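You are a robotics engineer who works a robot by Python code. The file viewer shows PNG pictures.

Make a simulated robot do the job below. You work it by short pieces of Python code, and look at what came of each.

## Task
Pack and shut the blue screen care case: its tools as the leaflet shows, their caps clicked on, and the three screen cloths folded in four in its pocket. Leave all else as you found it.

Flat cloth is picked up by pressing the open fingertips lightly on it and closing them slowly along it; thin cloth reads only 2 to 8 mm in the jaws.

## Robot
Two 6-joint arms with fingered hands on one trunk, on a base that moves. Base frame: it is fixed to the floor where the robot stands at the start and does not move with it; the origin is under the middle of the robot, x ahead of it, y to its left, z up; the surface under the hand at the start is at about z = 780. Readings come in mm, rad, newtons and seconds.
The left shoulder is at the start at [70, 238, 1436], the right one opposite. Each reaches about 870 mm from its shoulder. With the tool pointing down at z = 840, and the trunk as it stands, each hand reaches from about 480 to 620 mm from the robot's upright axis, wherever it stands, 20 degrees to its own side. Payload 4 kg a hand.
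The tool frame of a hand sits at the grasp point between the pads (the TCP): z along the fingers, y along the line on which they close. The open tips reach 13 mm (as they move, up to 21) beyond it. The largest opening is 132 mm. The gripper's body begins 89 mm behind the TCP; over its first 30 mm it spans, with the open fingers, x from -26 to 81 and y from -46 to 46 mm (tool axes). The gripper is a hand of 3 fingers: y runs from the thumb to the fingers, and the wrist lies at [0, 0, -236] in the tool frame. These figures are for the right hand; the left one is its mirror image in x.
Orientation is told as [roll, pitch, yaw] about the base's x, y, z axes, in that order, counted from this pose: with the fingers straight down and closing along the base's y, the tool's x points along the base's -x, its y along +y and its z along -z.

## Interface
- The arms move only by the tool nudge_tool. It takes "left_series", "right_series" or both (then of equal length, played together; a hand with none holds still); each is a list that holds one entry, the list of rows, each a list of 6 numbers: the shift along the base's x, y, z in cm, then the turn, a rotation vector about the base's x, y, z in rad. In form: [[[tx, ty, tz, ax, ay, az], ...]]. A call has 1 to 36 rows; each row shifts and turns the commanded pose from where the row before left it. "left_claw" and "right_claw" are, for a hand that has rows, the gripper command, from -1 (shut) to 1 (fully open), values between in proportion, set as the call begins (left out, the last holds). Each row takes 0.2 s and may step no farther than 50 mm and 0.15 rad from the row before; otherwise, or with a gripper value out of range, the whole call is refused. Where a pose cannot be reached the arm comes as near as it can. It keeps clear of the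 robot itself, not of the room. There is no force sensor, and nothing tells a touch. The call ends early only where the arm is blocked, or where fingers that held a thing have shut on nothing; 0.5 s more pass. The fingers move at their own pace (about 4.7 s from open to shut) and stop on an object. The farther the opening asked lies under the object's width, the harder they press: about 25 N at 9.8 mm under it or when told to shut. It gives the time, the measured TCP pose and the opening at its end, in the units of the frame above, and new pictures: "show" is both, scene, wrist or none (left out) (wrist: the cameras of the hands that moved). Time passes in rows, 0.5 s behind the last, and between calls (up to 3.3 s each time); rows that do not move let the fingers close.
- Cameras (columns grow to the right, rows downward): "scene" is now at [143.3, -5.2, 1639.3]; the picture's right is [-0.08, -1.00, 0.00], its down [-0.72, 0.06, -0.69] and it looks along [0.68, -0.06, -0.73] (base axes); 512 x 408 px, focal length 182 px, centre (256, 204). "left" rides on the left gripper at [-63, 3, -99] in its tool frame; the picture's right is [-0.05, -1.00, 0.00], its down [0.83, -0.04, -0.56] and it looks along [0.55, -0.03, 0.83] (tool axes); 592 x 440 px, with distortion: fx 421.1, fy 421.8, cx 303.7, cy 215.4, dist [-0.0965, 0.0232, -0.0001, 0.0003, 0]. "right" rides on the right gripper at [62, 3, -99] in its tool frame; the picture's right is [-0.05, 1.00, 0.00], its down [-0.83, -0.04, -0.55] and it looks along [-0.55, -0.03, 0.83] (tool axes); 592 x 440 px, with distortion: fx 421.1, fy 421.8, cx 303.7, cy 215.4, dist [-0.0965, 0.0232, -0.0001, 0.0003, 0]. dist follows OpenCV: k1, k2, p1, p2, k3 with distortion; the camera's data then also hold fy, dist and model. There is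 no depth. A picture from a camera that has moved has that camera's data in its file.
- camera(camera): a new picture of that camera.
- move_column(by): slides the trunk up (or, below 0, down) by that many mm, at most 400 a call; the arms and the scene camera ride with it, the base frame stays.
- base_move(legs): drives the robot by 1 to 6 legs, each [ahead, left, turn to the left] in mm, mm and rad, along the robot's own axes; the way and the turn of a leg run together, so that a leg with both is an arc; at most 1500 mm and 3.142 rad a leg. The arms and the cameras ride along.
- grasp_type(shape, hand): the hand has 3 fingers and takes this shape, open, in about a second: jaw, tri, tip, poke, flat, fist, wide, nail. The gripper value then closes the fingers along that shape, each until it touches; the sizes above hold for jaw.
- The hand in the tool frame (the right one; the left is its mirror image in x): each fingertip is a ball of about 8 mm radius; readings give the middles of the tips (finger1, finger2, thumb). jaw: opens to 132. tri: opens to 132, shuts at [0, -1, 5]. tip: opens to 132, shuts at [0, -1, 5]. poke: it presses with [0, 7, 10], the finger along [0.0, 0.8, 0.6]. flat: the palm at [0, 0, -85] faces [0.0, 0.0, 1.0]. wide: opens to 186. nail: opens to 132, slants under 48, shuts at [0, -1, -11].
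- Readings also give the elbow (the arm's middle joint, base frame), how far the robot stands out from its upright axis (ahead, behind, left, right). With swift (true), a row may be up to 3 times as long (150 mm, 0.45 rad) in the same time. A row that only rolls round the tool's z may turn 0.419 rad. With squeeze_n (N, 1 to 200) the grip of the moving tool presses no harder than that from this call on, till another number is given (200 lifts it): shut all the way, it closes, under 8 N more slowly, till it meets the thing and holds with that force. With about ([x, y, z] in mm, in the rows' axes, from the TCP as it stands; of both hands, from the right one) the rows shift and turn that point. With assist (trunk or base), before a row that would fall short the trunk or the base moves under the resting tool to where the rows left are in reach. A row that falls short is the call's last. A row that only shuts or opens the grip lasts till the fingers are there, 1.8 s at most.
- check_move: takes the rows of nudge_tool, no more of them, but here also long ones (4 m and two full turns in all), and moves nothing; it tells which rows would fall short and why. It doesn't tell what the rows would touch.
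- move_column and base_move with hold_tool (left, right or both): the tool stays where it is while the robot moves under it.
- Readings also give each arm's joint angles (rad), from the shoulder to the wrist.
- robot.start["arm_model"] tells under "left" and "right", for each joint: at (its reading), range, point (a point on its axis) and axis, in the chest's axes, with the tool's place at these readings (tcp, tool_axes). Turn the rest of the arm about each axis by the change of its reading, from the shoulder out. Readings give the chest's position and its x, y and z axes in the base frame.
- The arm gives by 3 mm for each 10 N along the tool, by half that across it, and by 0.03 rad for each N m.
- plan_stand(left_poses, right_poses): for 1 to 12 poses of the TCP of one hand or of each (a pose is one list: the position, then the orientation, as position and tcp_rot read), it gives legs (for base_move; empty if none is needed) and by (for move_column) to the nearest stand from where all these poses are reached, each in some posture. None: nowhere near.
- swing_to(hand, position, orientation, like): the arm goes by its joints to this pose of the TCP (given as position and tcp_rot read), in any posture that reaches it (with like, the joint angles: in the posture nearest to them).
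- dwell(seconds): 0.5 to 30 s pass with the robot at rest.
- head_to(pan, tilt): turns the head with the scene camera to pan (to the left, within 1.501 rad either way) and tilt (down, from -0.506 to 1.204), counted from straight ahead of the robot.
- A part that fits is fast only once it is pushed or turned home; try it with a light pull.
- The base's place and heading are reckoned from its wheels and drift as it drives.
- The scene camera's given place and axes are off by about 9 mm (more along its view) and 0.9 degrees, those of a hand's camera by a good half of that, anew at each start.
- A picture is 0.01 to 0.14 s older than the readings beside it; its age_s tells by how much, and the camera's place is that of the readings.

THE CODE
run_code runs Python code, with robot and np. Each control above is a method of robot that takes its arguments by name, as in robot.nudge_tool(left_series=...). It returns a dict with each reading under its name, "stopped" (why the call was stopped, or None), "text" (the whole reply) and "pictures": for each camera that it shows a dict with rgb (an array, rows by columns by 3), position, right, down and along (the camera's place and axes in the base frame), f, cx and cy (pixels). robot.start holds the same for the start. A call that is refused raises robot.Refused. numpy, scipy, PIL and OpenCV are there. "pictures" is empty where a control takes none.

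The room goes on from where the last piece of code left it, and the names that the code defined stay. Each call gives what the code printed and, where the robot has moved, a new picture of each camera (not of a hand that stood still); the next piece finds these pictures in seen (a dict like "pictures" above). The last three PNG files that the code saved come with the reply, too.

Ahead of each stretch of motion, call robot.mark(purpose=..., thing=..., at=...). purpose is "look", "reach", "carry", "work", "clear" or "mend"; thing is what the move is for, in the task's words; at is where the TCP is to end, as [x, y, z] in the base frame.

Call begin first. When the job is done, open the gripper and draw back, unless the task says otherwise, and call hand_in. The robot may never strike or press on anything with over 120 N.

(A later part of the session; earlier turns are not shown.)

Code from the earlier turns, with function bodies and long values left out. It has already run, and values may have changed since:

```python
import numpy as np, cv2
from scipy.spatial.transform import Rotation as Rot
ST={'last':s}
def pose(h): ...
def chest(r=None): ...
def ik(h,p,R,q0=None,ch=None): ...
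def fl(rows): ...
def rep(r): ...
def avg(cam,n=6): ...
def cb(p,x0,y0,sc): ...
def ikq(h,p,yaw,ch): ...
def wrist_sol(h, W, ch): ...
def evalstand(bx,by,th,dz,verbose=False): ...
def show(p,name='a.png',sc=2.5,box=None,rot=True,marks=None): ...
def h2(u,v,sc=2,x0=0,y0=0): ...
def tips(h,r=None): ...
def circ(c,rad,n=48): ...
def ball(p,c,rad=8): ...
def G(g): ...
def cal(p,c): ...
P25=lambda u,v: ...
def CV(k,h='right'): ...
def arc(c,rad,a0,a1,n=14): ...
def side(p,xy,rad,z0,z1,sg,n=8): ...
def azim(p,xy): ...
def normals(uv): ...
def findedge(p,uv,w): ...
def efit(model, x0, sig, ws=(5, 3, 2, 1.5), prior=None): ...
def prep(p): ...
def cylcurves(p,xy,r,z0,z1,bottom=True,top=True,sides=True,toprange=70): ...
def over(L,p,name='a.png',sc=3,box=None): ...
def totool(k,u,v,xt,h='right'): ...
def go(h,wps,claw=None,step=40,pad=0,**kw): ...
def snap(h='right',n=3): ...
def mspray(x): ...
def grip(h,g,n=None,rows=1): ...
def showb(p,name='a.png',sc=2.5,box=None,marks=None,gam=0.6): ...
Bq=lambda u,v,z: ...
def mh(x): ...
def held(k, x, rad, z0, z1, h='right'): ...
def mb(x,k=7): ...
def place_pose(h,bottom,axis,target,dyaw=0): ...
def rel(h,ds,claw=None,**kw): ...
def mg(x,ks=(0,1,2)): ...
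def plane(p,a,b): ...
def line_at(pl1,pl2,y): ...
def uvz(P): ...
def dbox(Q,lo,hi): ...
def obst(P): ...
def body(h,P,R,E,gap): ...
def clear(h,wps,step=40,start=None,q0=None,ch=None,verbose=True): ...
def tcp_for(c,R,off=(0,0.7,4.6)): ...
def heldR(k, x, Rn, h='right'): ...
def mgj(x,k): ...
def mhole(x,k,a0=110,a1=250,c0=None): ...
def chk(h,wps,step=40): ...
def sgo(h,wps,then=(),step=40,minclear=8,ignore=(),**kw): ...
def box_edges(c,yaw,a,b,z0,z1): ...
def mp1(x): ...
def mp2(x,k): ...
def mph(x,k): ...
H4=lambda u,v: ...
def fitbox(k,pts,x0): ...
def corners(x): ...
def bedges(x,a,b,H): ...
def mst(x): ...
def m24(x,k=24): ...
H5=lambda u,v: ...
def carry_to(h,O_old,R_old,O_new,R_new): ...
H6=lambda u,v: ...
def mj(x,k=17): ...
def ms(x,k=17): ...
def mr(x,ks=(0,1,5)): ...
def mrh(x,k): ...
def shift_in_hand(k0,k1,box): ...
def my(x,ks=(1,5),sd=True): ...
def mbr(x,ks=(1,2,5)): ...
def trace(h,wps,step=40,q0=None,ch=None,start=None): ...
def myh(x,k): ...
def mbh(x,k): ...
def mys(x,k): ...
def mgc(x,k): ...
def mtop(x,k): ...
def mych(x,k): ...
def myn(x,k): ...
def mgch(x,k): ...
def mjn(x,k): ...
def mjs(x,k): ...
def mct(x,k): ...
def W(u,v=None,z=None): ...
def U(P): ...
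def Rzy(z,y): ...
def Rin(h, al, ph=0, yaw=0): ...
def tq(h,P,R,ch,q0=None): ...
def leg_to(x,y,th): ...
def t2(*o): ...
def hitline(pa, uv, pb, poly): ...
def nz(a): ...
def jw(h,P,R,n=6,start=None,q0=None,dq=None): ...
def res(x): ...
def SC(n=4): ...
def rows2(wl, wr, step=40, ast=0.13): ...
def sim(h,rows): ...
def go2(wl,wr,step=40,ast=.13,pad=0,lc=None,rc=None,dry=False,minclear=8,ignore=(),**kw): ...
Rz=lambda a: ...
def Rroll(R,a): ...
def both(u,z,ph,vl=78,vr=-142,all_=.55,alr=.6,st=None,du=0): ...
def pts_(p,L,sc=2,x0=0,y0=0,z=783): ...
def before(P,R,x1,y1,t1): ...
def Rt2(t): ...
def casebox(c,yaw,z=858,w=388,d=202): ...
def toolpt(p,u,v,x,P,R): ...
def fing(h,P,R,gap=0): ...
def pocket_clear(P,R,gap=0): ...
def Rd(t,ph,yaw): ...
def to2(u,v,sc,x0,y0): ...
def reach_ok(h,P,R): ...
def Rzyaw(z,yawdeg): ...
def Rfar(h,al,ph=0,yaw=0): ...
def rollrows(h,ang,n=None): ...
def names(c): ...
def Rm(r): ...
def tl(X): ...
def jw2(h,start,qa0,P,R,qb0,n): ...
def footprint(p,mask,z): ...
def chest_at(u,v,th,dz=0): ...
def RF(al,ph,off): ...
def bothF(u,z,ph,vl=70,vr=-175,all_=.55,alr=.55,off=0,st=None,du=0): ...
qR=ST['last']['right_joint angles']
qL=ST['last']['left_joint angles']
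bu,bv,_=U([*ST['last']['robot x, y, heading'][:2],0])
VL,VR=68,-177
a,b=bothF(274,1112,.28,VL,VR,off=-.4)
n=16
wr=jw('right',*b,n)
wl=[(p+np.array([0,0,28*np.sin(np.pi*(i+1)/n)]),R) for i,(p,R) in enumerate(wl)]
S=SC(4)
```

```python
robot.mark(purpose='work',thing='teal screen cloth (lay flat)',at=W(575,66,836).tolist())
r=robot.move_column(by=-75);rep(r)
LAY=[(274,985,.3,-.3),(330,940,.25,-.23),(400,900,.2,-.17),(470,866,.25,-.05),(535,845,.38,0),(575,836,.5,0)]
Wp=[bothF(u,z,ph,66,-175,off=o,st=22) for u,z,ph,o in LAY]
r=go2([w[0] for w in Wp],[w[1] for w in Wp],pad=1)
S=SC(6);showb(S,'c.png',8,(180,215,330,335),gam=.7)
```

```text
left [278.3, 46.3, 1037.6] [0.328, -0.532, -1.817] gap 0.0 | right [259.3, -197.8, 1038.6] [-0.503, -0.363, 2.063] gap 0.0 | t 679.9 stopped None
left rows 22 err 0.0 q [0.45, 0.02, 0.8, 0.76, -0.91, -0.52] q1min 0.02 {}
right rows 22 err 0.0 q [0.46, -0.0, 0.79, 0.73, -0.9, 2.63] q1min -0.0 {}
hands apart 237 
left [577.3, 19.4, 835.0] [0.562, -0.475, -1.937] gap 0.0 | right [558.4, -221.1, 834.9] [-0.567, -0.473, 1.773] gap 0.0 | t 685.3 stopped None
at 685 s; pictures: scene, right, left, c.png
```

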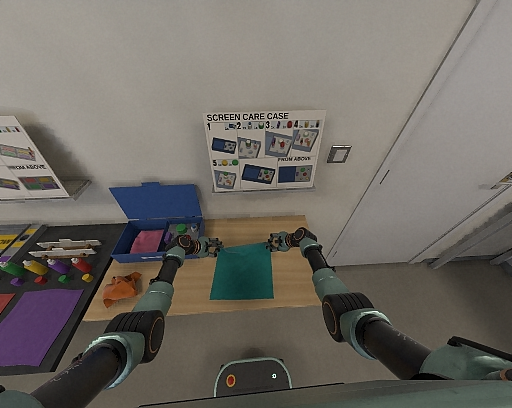

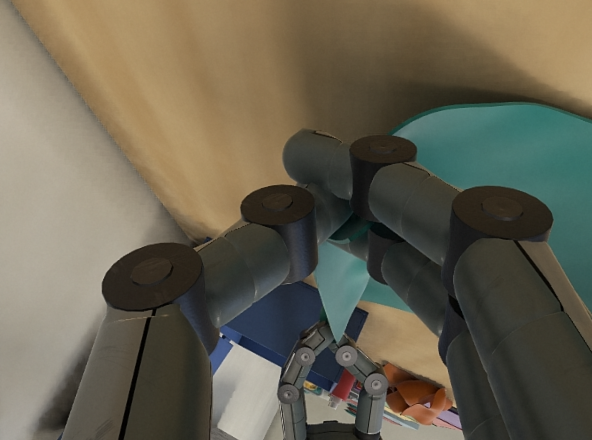

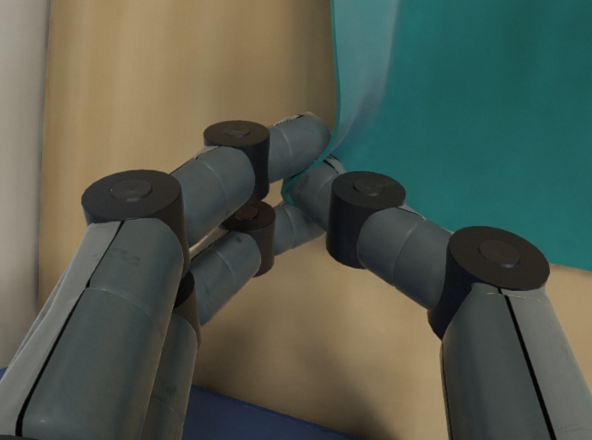

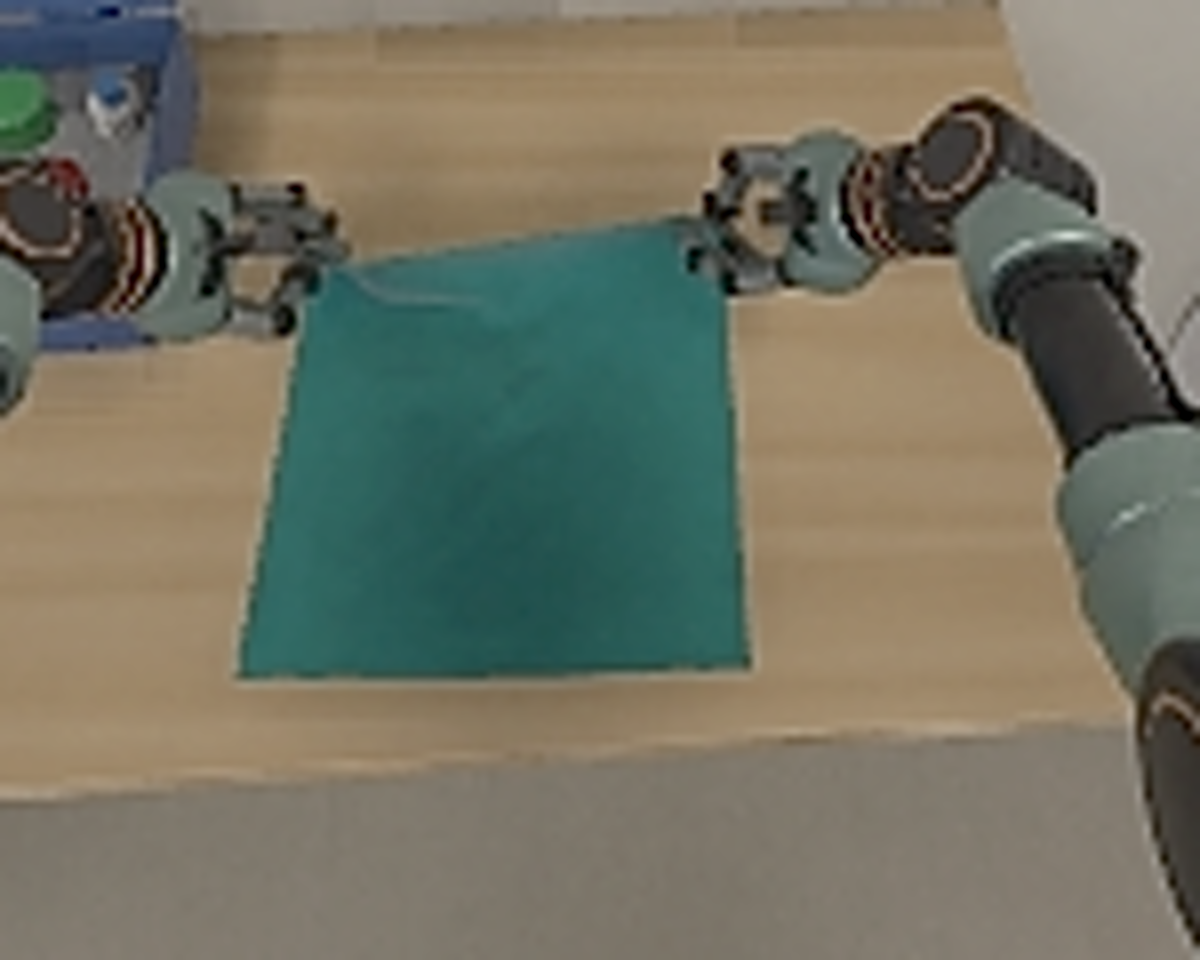

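```python
pts_(S,dict(NL=(237,678),NR=(752,668),L1=(270,480),L2=(297,330),R1=(738,480),R2=(727,300),edge0=(0,800),edge1=(1120,720)),8,180,215,z=781)
kL=snap('left',2);kR=snap('right',2)
pts_(CV(kL,'left'),dict(a=(1184,540),b=(900,470)),z=781)
print(ST['last']['left_fingertips'],ST['last']['right_fingertips'])
showb(CV(kR,'right'),'a.png',2,gam=.7)
```

```text
NL [357. 104.]; NR [ 340. -170.]; L1 [464.  95.]; L2 [558.  86.]; R1 [ 441. -177.]; R2 [ 557. -187.]; edge0 [310. 218.]; edge1 [ 299. -358.]; 
a [494.  88.]; b [540.  80.]; 
[[-11.9, 2.1, 6.5], [11.9, -1.7, 4.4], [0.2, -3.0, 2.6]] [[12.4, -3.2, 3.3], [-12.6, 4.2, 6.9], [0.0, 0.9, 2.0]]
at 685 s; pictures: a.png
```

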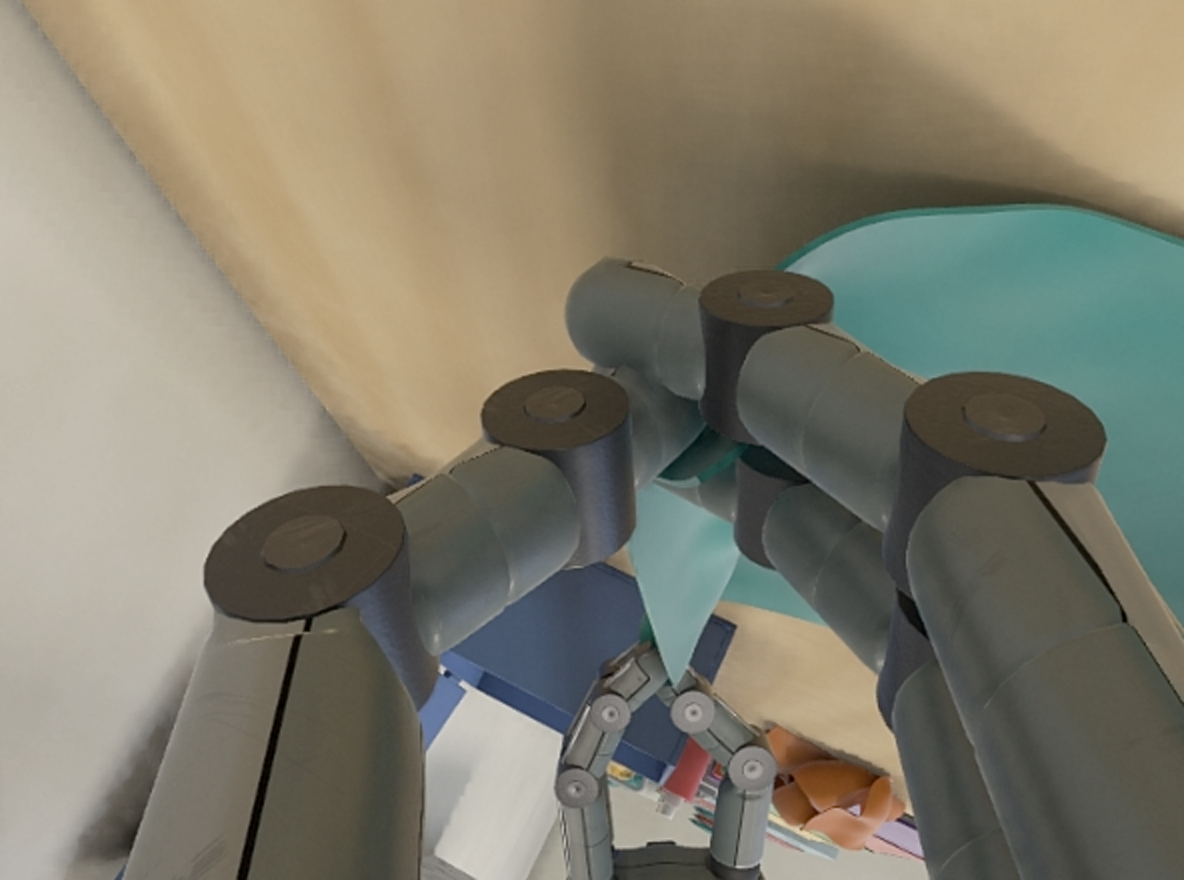

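```python
def lowest(h,P,R,gap):
    C,rad=fing(h,P,R,gap);Cb,rb=body(h,P,R,P-400*R[:,2]+[0,0,200],0)
    return round(float((C[:,2]-rad).min()-779.5),1),round(float((Cb[:,2]-rb).min()-779.5),1)
for al,ph in [(.55,.8),(.7,.7),(.85,.7),(1.0,.72),(.7,.55)]:
    print(al,ph,'R',[lowest('right',W(351,-161,810),RF(al,ph,0),g) for g in (0,22)],'L',[lowest('left',W(368,88,808),Rin('left',al,ph),g) for g in (0,22)], 'cam z',round((W(351,-161,810)+RF(al,ph,0)@[75,0,-99])[2]-779.5))
```

```text
0.55 0.8 R [(6.3, 4.4), (-0.4, 4.4)] L [(7.3, 6.7), (0.5, 6.7)] cam z 62
0.7 0.7 R [(6.2, 6.4), (0.2, 6.4)] L [(8.8, 10.3), (2.7, 10.3)] cam z 51
0.85 0.7 R [(4.4, 1.4), (-1.6, 1.4)] L [(7.9, 6.3), (1.9, 6.3)] cam z 37
1.0 0.72 R [(1.7, -5.0), (-3.8, -5.0)] L [(4.7, 0.5), (0.3, 0.5)] cam z 23
0.7 0.55 R [(8.8, 15.8), (3.9, 15.8)] L [(12.2, 20.4), (7.3, 20.4)] cam z 54
at 685 s; pictures: none, as the robot has not moved
```

```python
FP=[ # ul,vl,ur,vr,z,ph,al
(534,71,528,-173,876,.4,.55),(455,79,443,-167,892,.35,.58),(409,84,393,-163,854,.5,.65),(372,88,355,-161,813,.68,.7)]
wl=[(W(ul,vl,z),Rin('left',al,ph),20) for ul,vl,ur,vr,z,ph,al in FP];wr=[(W(ur,vr,z+1),RF(al,ph,0),20) for ul,vl,ur,vr,z,ph,al in FP]
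robot.mark(purpose='work',thing='teal screen cloth (first fold)',at=W(368,88,808).tolist())
r=go2(wl,wr,pad=1,minclear=3)
S=SC(6);showb(S,'c.png',8,(180,215,330,335),gam=.7)
kL=snap('left',2);kR=snap('right',2);showb(CV(kL,'left'),'a.png',2,gam=.7);showb(CV(kR,'right'),'b.png',2,gam=.7)
```

```text
left rows 17 err 0.0 q [-0.24, 0.16, 1.42, 1.22, -0.86, -0.88] q1min 0.03 {'table': (17, 15, 8)}
right rows 17 err 0.0 q [-0.29, 0.04, 1.48, 1.08, -0.85, 2.29] q1min -0.01 {'table': (12, 15, 6)}
hands apart 244 
left [377.3, 57.6, 812.4] [0.818, -0.522, -2.14] gap 0.0 | right [339.9, -188.2, 814.0] [-0.815, -0.531, 1.979] gap 0.0 | t 689.0 stopped None
at 691 s; pictures: scene, right, left, c.png, a.png, b.png
```

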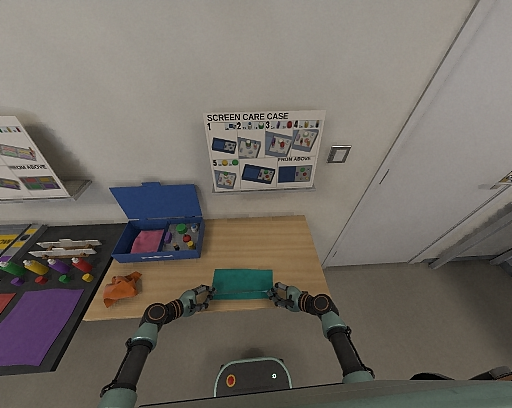

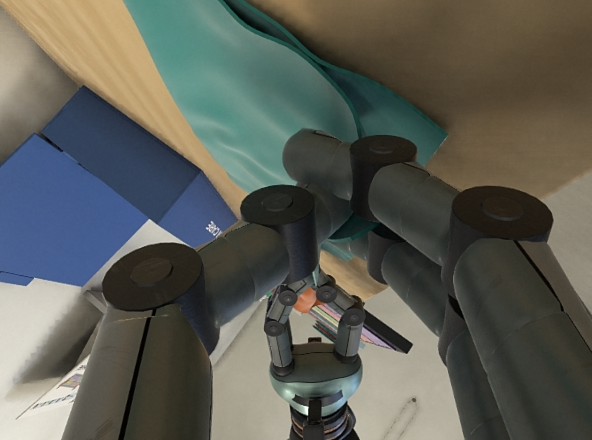

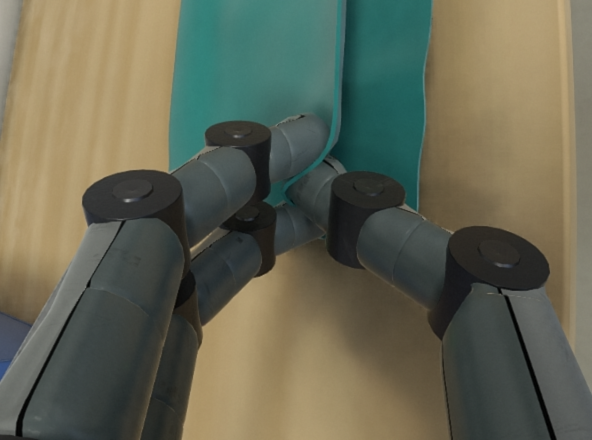

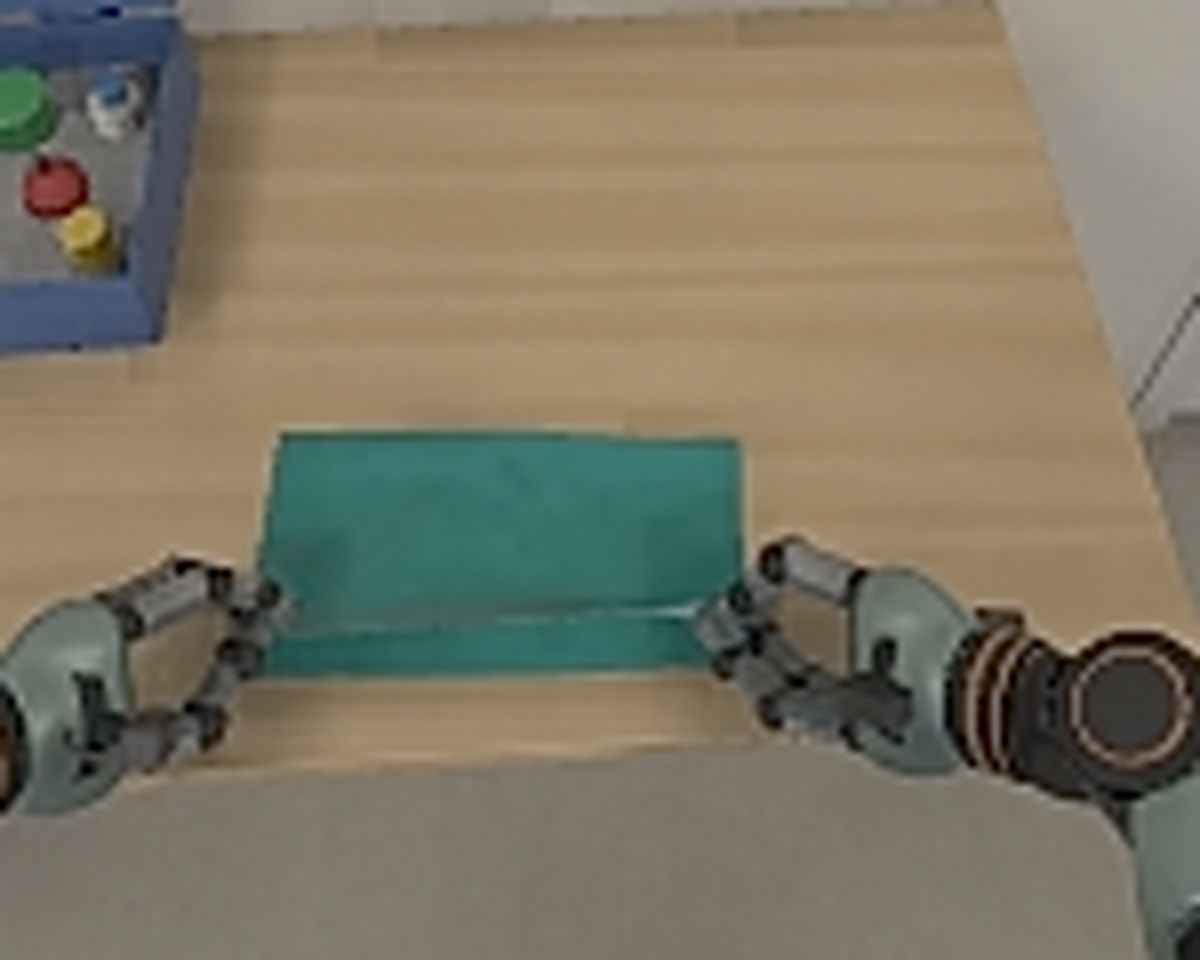

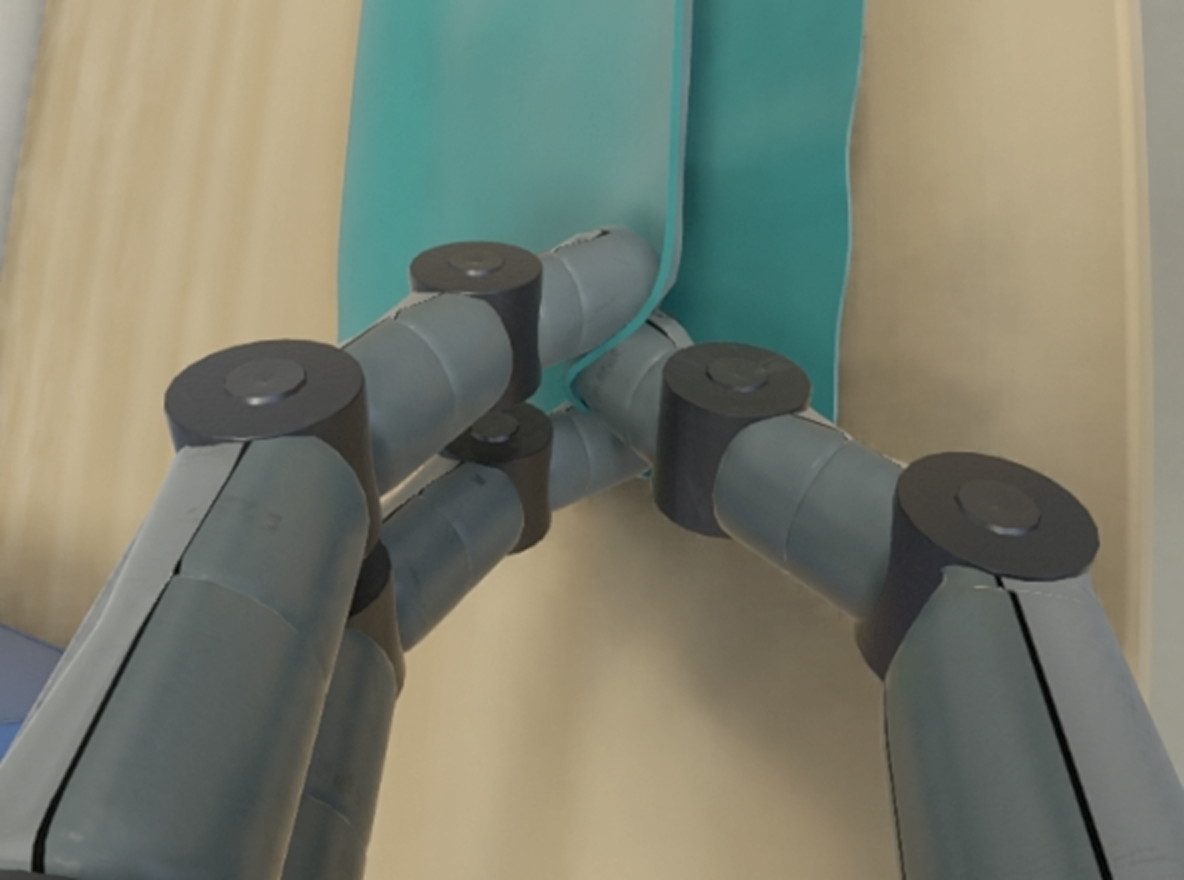

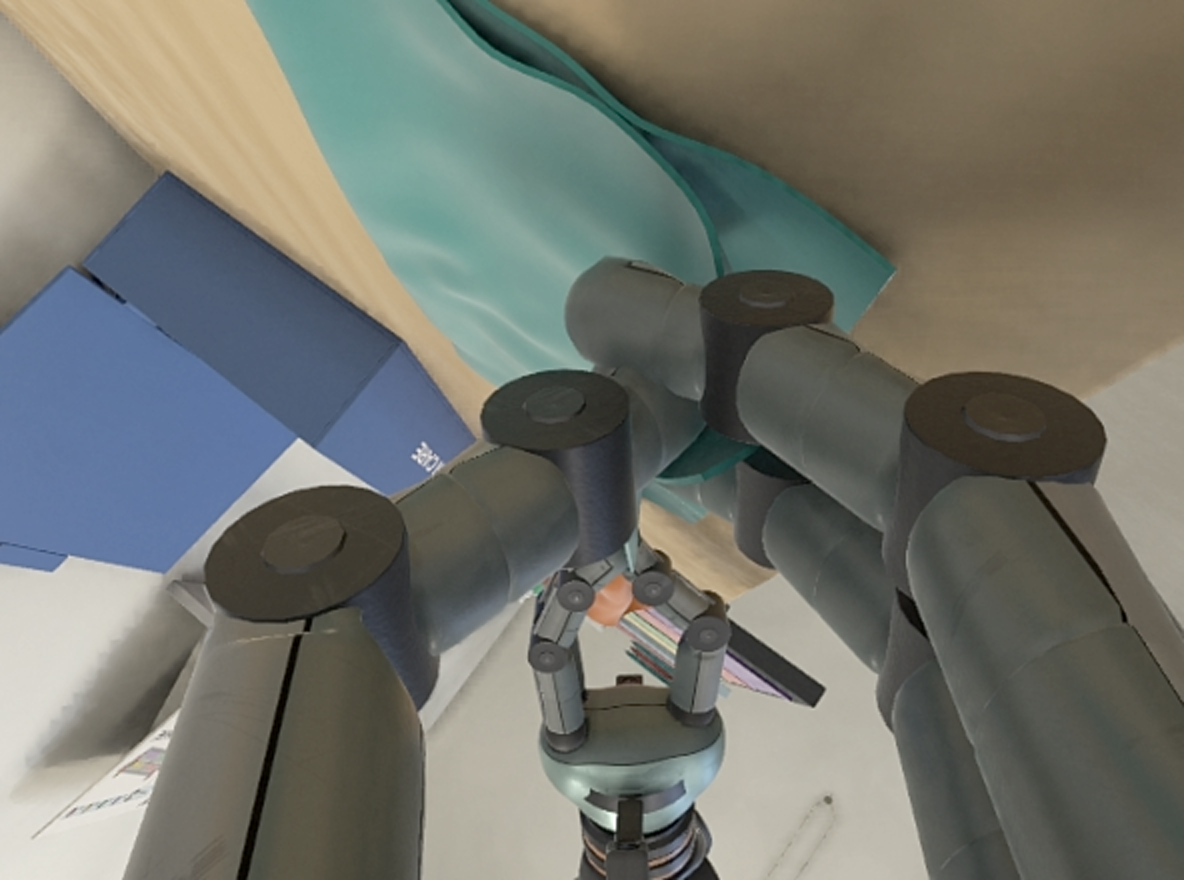

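```python
pts_(S,dict(FL=(278,433),FM=(520,432),FR=(742,438)),8,180,215,z=787)
pts_(S,dict(H1=(270,679),H2=(500,677),H3=(700,669)),8,180,215,z=781)
pts_(CV(kL,'left'),dict(h0=(865,10),h1=(850,250),h2=(835,420),c=(648,478)),z=782);pts_(CV(kL,'left'),dict(f0=(362,0),f1=(338,260),f2=(340,340)),z=787)
pts_(CV(kR,'right'),dict(c=(895,269),e=(750,165),h=(850,332)),z=782)
print(U(tips('left')).round(),U(tips('right')).round())
```

```text
FL [488.  92.]; FM [477. -51.]; FR [ 462. -182.]; 
H1 [354.  87.]; H2 [345. -35.]; H3 [ 340. -142.]; 
h0 [345.  23.]; h1 [348.  64.]; h2 [350.  91.]; c [386. 100.]; 
f0 [480. -28.]; f1 [479.  45.]; f2 [476.  66.]; 
c [ 336. -168.]; e [ 360. -172.]; h [ 337. -144.]; 
[[371.  75. 815.]
 [377.  94. 803.]
 [370.  86. 809.]] [[ 363. -167.  808.]
 [ 349. -146.  814.]
 [ 354. -159.  812.]]
at 691 s; pictures: none, as the robot has not moved
```

```python
RLf=Rin('left',.75,.72);RRf=RF(.7,.65,0)
r=go2([(W(368,89,809),RLf)],[(W(356,-160,812),RRf)],minclear=3)
robot.mark(purpose='clear',thing='teal screen cloth',at=W(350,135,860).tolist())
wl=[None]*4+[(W(358,112,810),RLf,9),(W(350,130,825),RLf,14),(W(360,140,880),Rin('left',.6,.5),30)]
wr=[None]*4+[(W(348,-186,813),RRf,9),(W(342,-205,828),RRf,14),(W(350,-225,885),RF(.7,.5,0),30)]
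r=go2(wl,wr,minclear=3,lc=G(22),rc=G(22))
S=SC(6);showb(S,'c.png',8,(180,215,330,335),gam=.7)
kL=snap('left',2);kR=snap('right',2);showb(CV(kL,'left'),'a.png',2,gam=.7);showb(CV(kR,'right'),'b.png',2,gam=.7)
```

```text
left rows 1 err 0.0 q [-0.22, 0.17, 1.35, 1.35, -0.87, -1.02] q1min 0.17 {'table': (9, 0, 8)}
right rows 1 err 0.0 q [-0.27, 0.04, 1.47, 1.05, -0.87, 2.33] q1min 0.04 {'table': (12, 0, 6)}
hands apart 279 
left [374.7, 59.1, 809.1] [0.871, -0.539, -2.197] gap 0.0 | right [342.7, -187.7, 812.2] [-0.782, -0.538, 1.962] gap 0.0 | t 691.7 stopped None
left rows 13 err 0.0 q [-0.31, 0.34, 1.77, 1.0, -1.02, -0.32] q1min 0.17 {'table': (10, 5, 8)}
right rows 13 err 0.0 q [-0.31, 0.28, 1.76, 1.06, -1.07, 2.75] q1min 0.04 {'table': (12, 0, 6)}
hands apart 278 
left [370.8, 109.6, 880.7] [0.59, -0.525, -1.976] gap 22.1 | right [331.3, -254.3, 884.6] [-0.614, -0.6, 1.871] gap 23.0 | t 697.0 stopped None
at 697 s; pictures: scene, right, left, c.png, a.png, b.png
```

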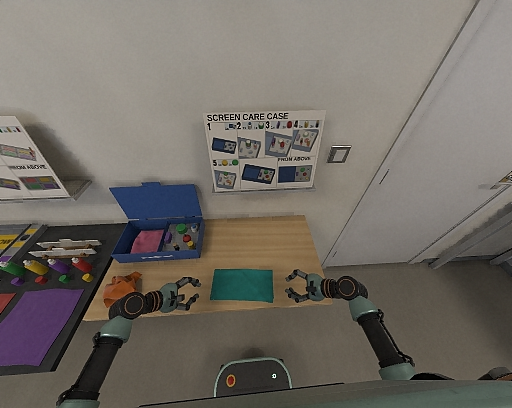

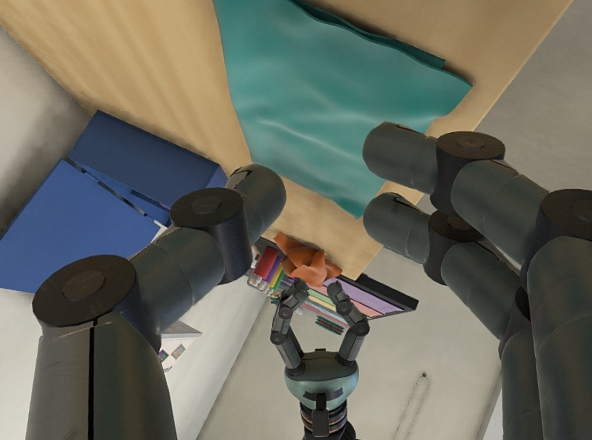

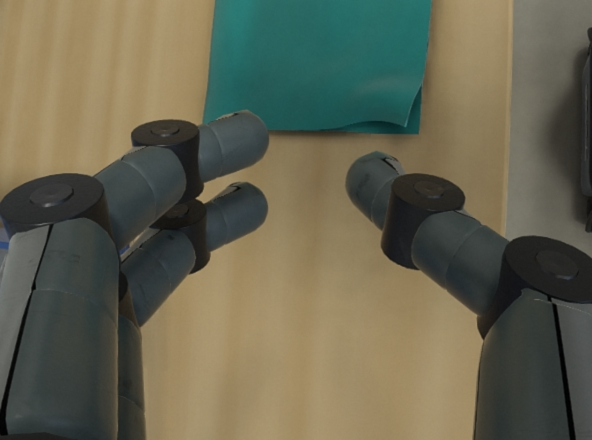

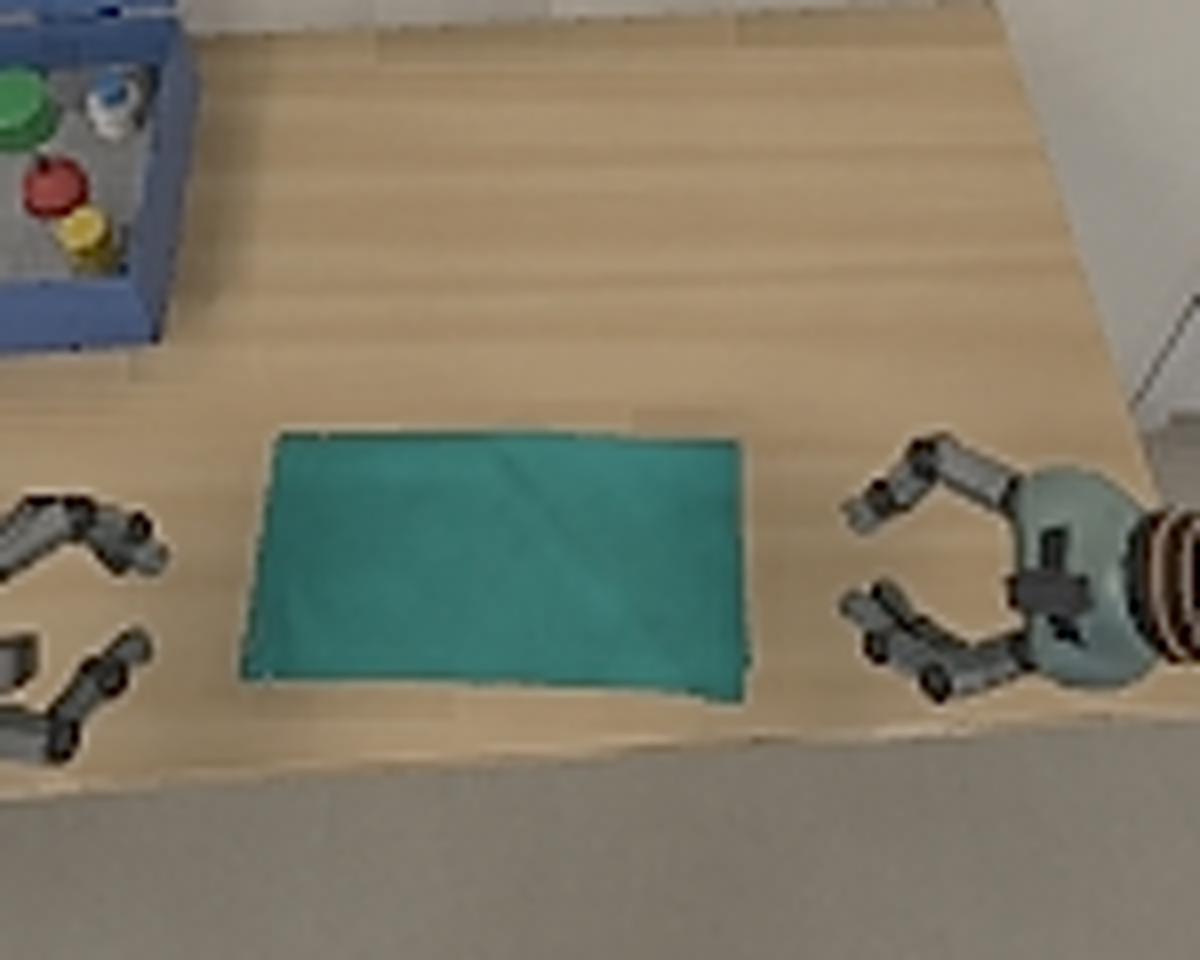

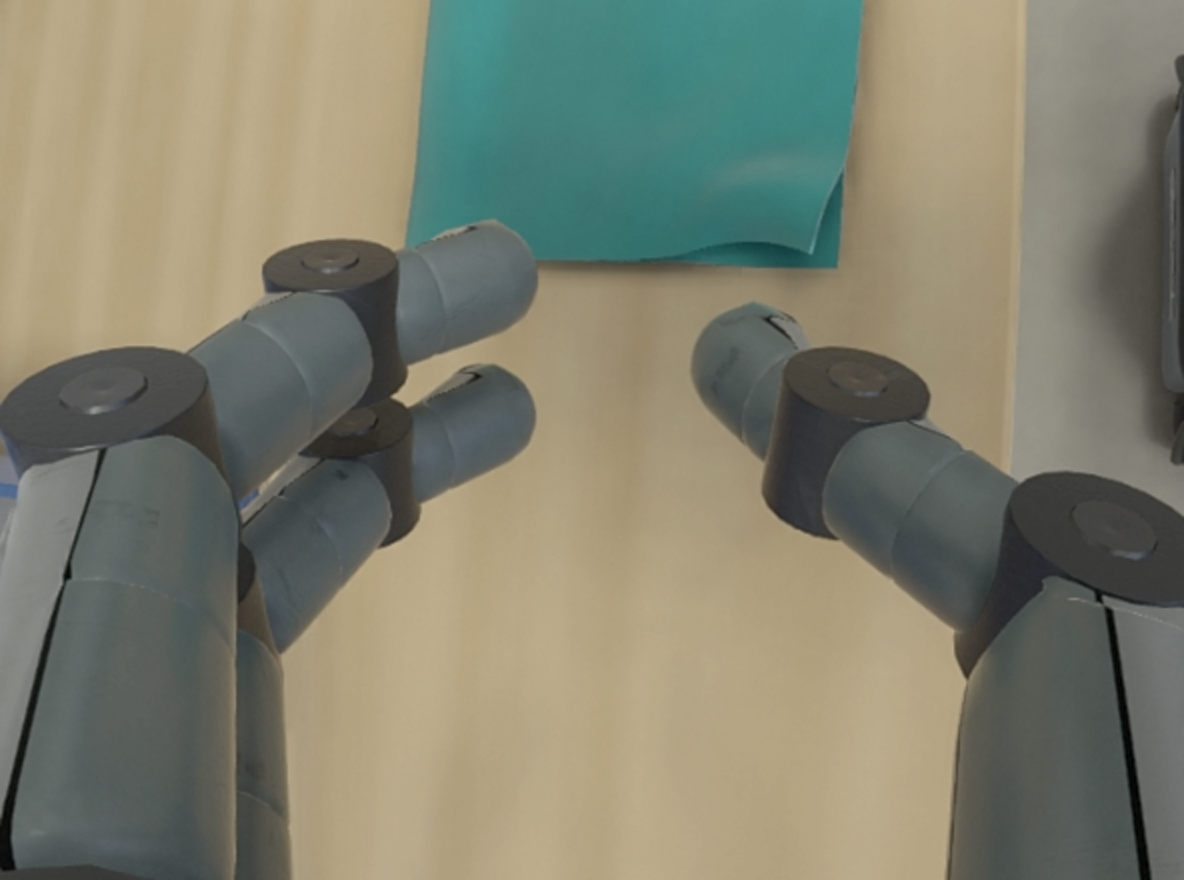

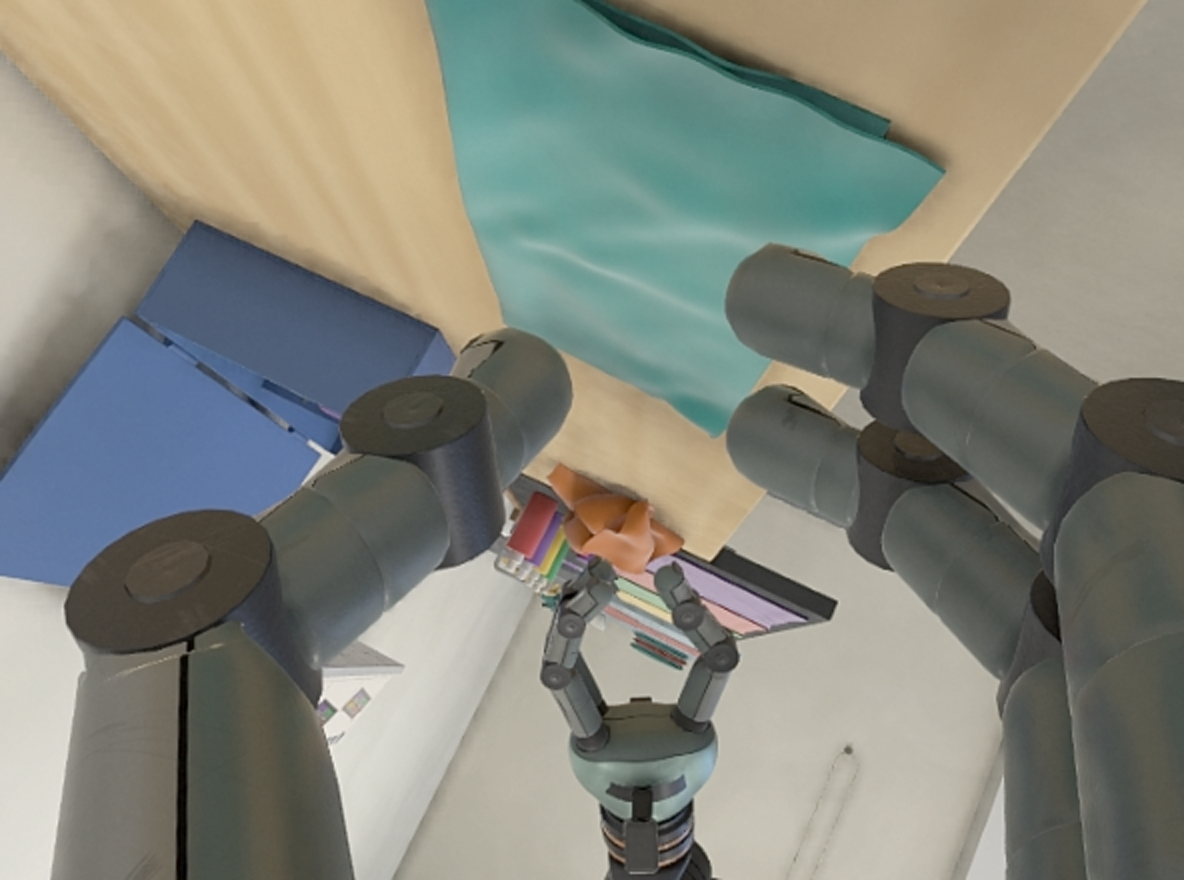

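```python
pts_(CV(kR,'right'),dict(top=(945,171)),z=787);pts_(CV(kR,'right'),dict(bot=(890,120)),z=782)
pts_(CV(kL,'left'),dict(top=(812,252),side=(560,261)),z=787);pts_(CV(kL,'left'),dict(bot=(838,267)),z=782)
robot.mark(purpose='reach',thing='teal screen cloth (second fold)',at=W(404,-40,794).tolist())
r=robot.base_move(legs=[[0,0,-.40]]);rep(r);print(r['robot x, y, heading'],U(pose('left')[0]),U(pose('right')[0]))
Rg=Rzy([0,0,-1],[.096,.995,0])
print(tq('left',W(404,-40,794),Rg,chest(),[.1,0,0,1.2,0,-1.4,1.5]))
S=SC(6);showb(S,'c.png',8,(110,215,260,335),gam=.7)
```

```text
top [ 320. -168.]; 
bot [ 336. -171.]; 
top [355. 100.]; side [425.  98.]; 
bot [350. 103.]; 
left [401.0, -69.2, 880.7] [0.59, -0.525, -2.379] gap 22.1 | right [221.9, -388.4, 884.8] [-0.614, -0.599, 1.468] gap 23.0 | t 698.8 stopped None
[-51.9, -55.0, -0.488] [405.3 -36.5 880.7] [ 252.6 -369.2  884.8]
([-0.0, -0.11, 1.45, -0.11, -1.46, 1.89], np.float64(0.0))
at 699 s; pictures: scene, right, left, c.png
```

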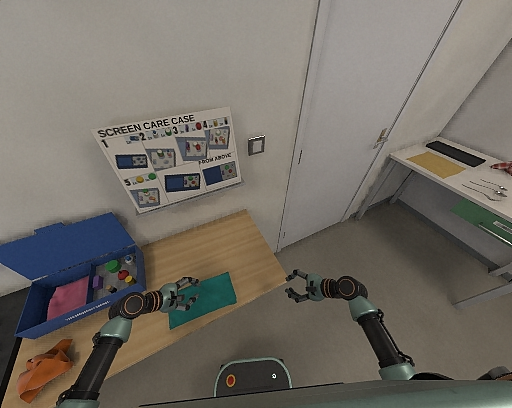

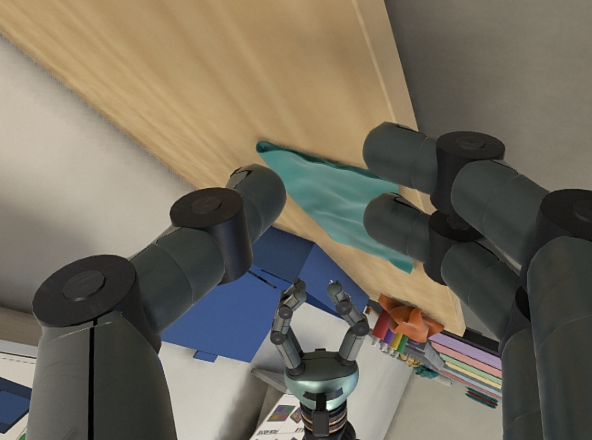

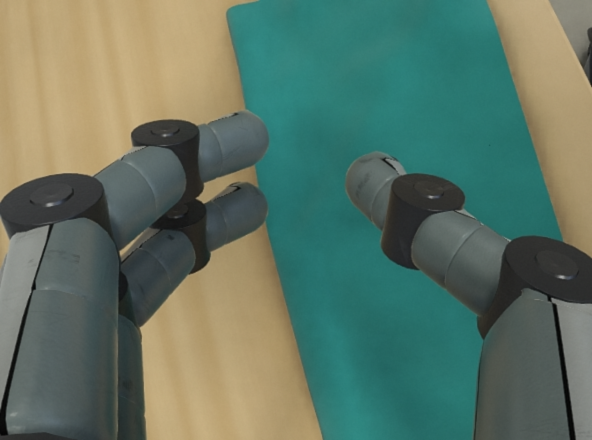

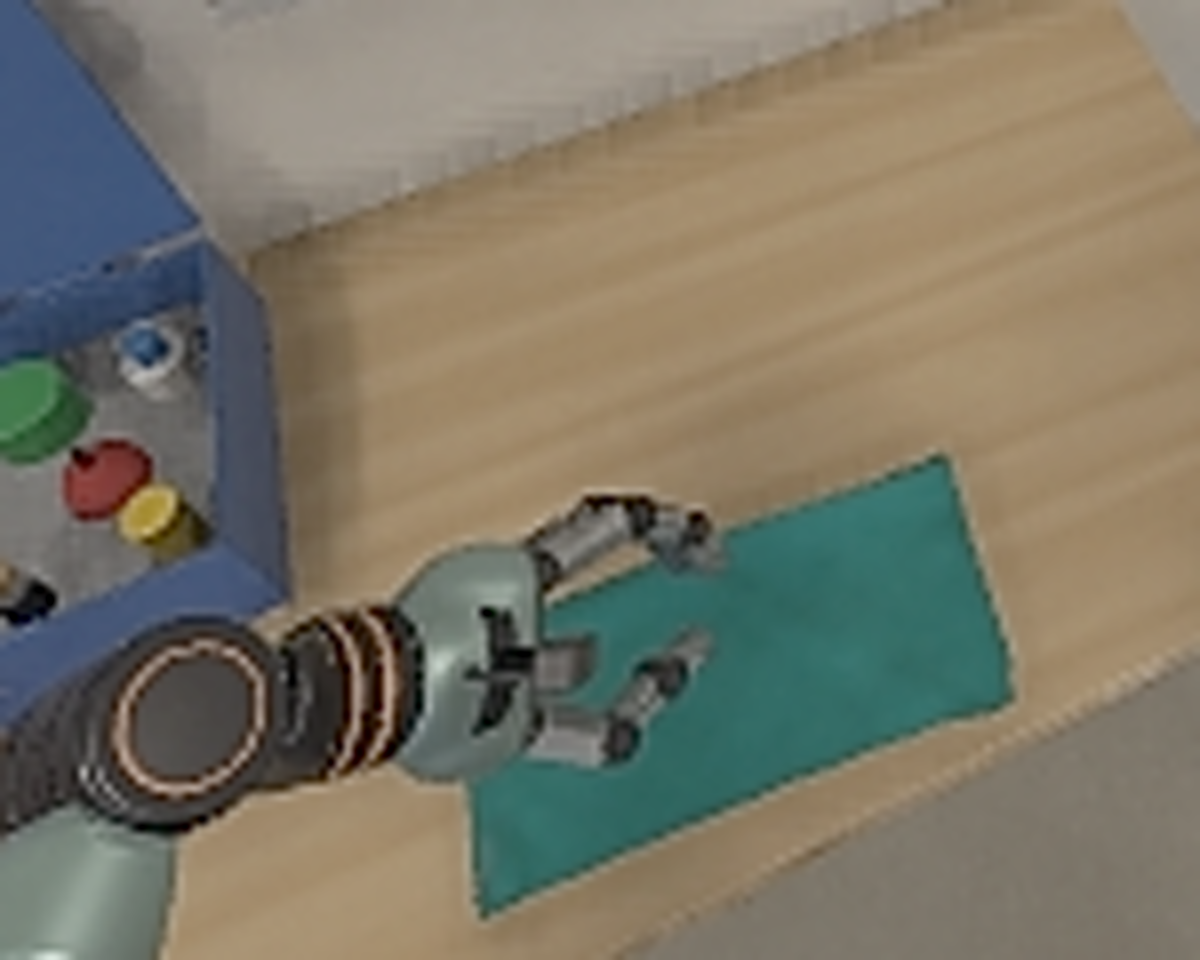

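```python
pts_(S,dict(FR=(945,453),NR=(1015,698),NL=(482,920)),8,110,215,z=785)
kL=snap('left',2);pts_(CV(kL,'left'),dict(FR=(456,16),f=(535,450),f2=(645,875),h=(975,0),h2=(1130,480)),z=786)
Pg=W(405,-40,794)
wl=jw2('left',pose('left'),np.array(ST['last']['left_joint angles']),W(405,-40,835),Rg,[0,-.11,0,1.45,-.11,-1.46,1.89],12)
for p,R in wl: print(U(p).round(),end=' ')
print()
p0=pose('left')[0]
wl=[(p0+(W(405,-40,835)-p0)*((i+1)/12)**1.5,R) for i,(p,R) in enumerate(wl)]
wl+=[(W(405,-40,803),Rg,16),(Pg,Rg,5)]
go2(wl,[None]*len(wl),minclear=-20,pad=1,ast=.3,dry=True)
```

```text
FR [ 464. -182.]; NR [ 323. -165.]; NL [353.  99.]; 
FR [ 455. -191.]; f [475. -54.]; f2 [482.  63.]; h [ 328. -108.]; h2 [341.   4.]; 
[405. -38. 870.] [405. -39. 860.] [405. -40. 851.] [405. -41. 844.] [406. -41. 837.] [406. -41. 832.] [406. -41. 829.] [406. -41. 826.] [406. -40. 826.] [406. -40. 827.] [405. -40. 830.] [405. -40. 835.] 
left rows 17 err 0.0 q [0.0, -0.11, 1.45, -0.11, -1.46, 1.89] q1min -0.12 {}
right rows 17 err 0.0 q [-0.31, 0.28, 1.76, 1.06, -1.08, 2.75] q1min 0.28 {}
hands apart 321
at 699 s; pictures: scene
```

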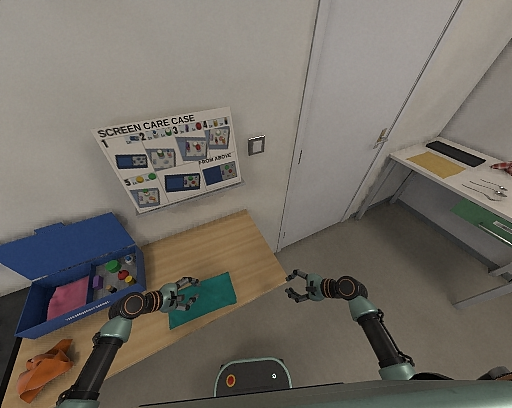

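```python
wl=[(w[0]+W(0,-1,0),)+tuple(w[1:]) for w in wl]
r=go2(wl,[None]*len(wl),minclear=-20,pad=1,ast=.3,swift=True,lc=G(52))
print(U(tips('left')).round(1))
r=robot.nudge_tool(left_series=[[[0]*6]*13],left_claw=-1.,squeeze_n=7);rep(r);print(r['left_fingertips'])
kL=snap('left',2);showb(CV(kL,'left'),'a.png',2,gam=.7)
kR=snap('right',2);showb(CV(kR,'right'),'b.png',5,(240,120,440,290),gam=.7)
S=SC(6);showb(S,'c.png',12,(160,260,250,335),gam=.7)
```

```text
left rows 17 err 0.0 q [0.0, -0.11, 1.45, -0.11, -1.46, 1.89] q1min -0.12 {}
right rows 17 err 0.0 q [-0.31, 0.28, 1.76, 1.06, -1.08, 2.75] q1min 0.28 {}
hands apart 320 
left [400.1, -74.5, 795.7] [0.003, 0.0, -0.176] gap 52.2 | right [221.2, -389.0, 884.8] [-0.614, -0.6, 1.469] gap 23.0 | t 702.3 stopped None
[[420.1  -9.3 790.2]
 [395.7  -6.3 790.8]
 [401.7 -77.  791.8]]
left [401.3, -75.2, 796.5] [0.002, -0.004, -0.176] gap 0.0 | right [221.7, -389.2, 884.7] [-0.614, -0.6, 1.469] gap 23.0 | t 707.4 stopped None
[[-12.2, 6.2, 4.4], [12.1, 7.0, 6.9], [-0.1, -10.4, 5.2]]
at 707 s; pictures: scene, left, a.png, b.png, c.png
```

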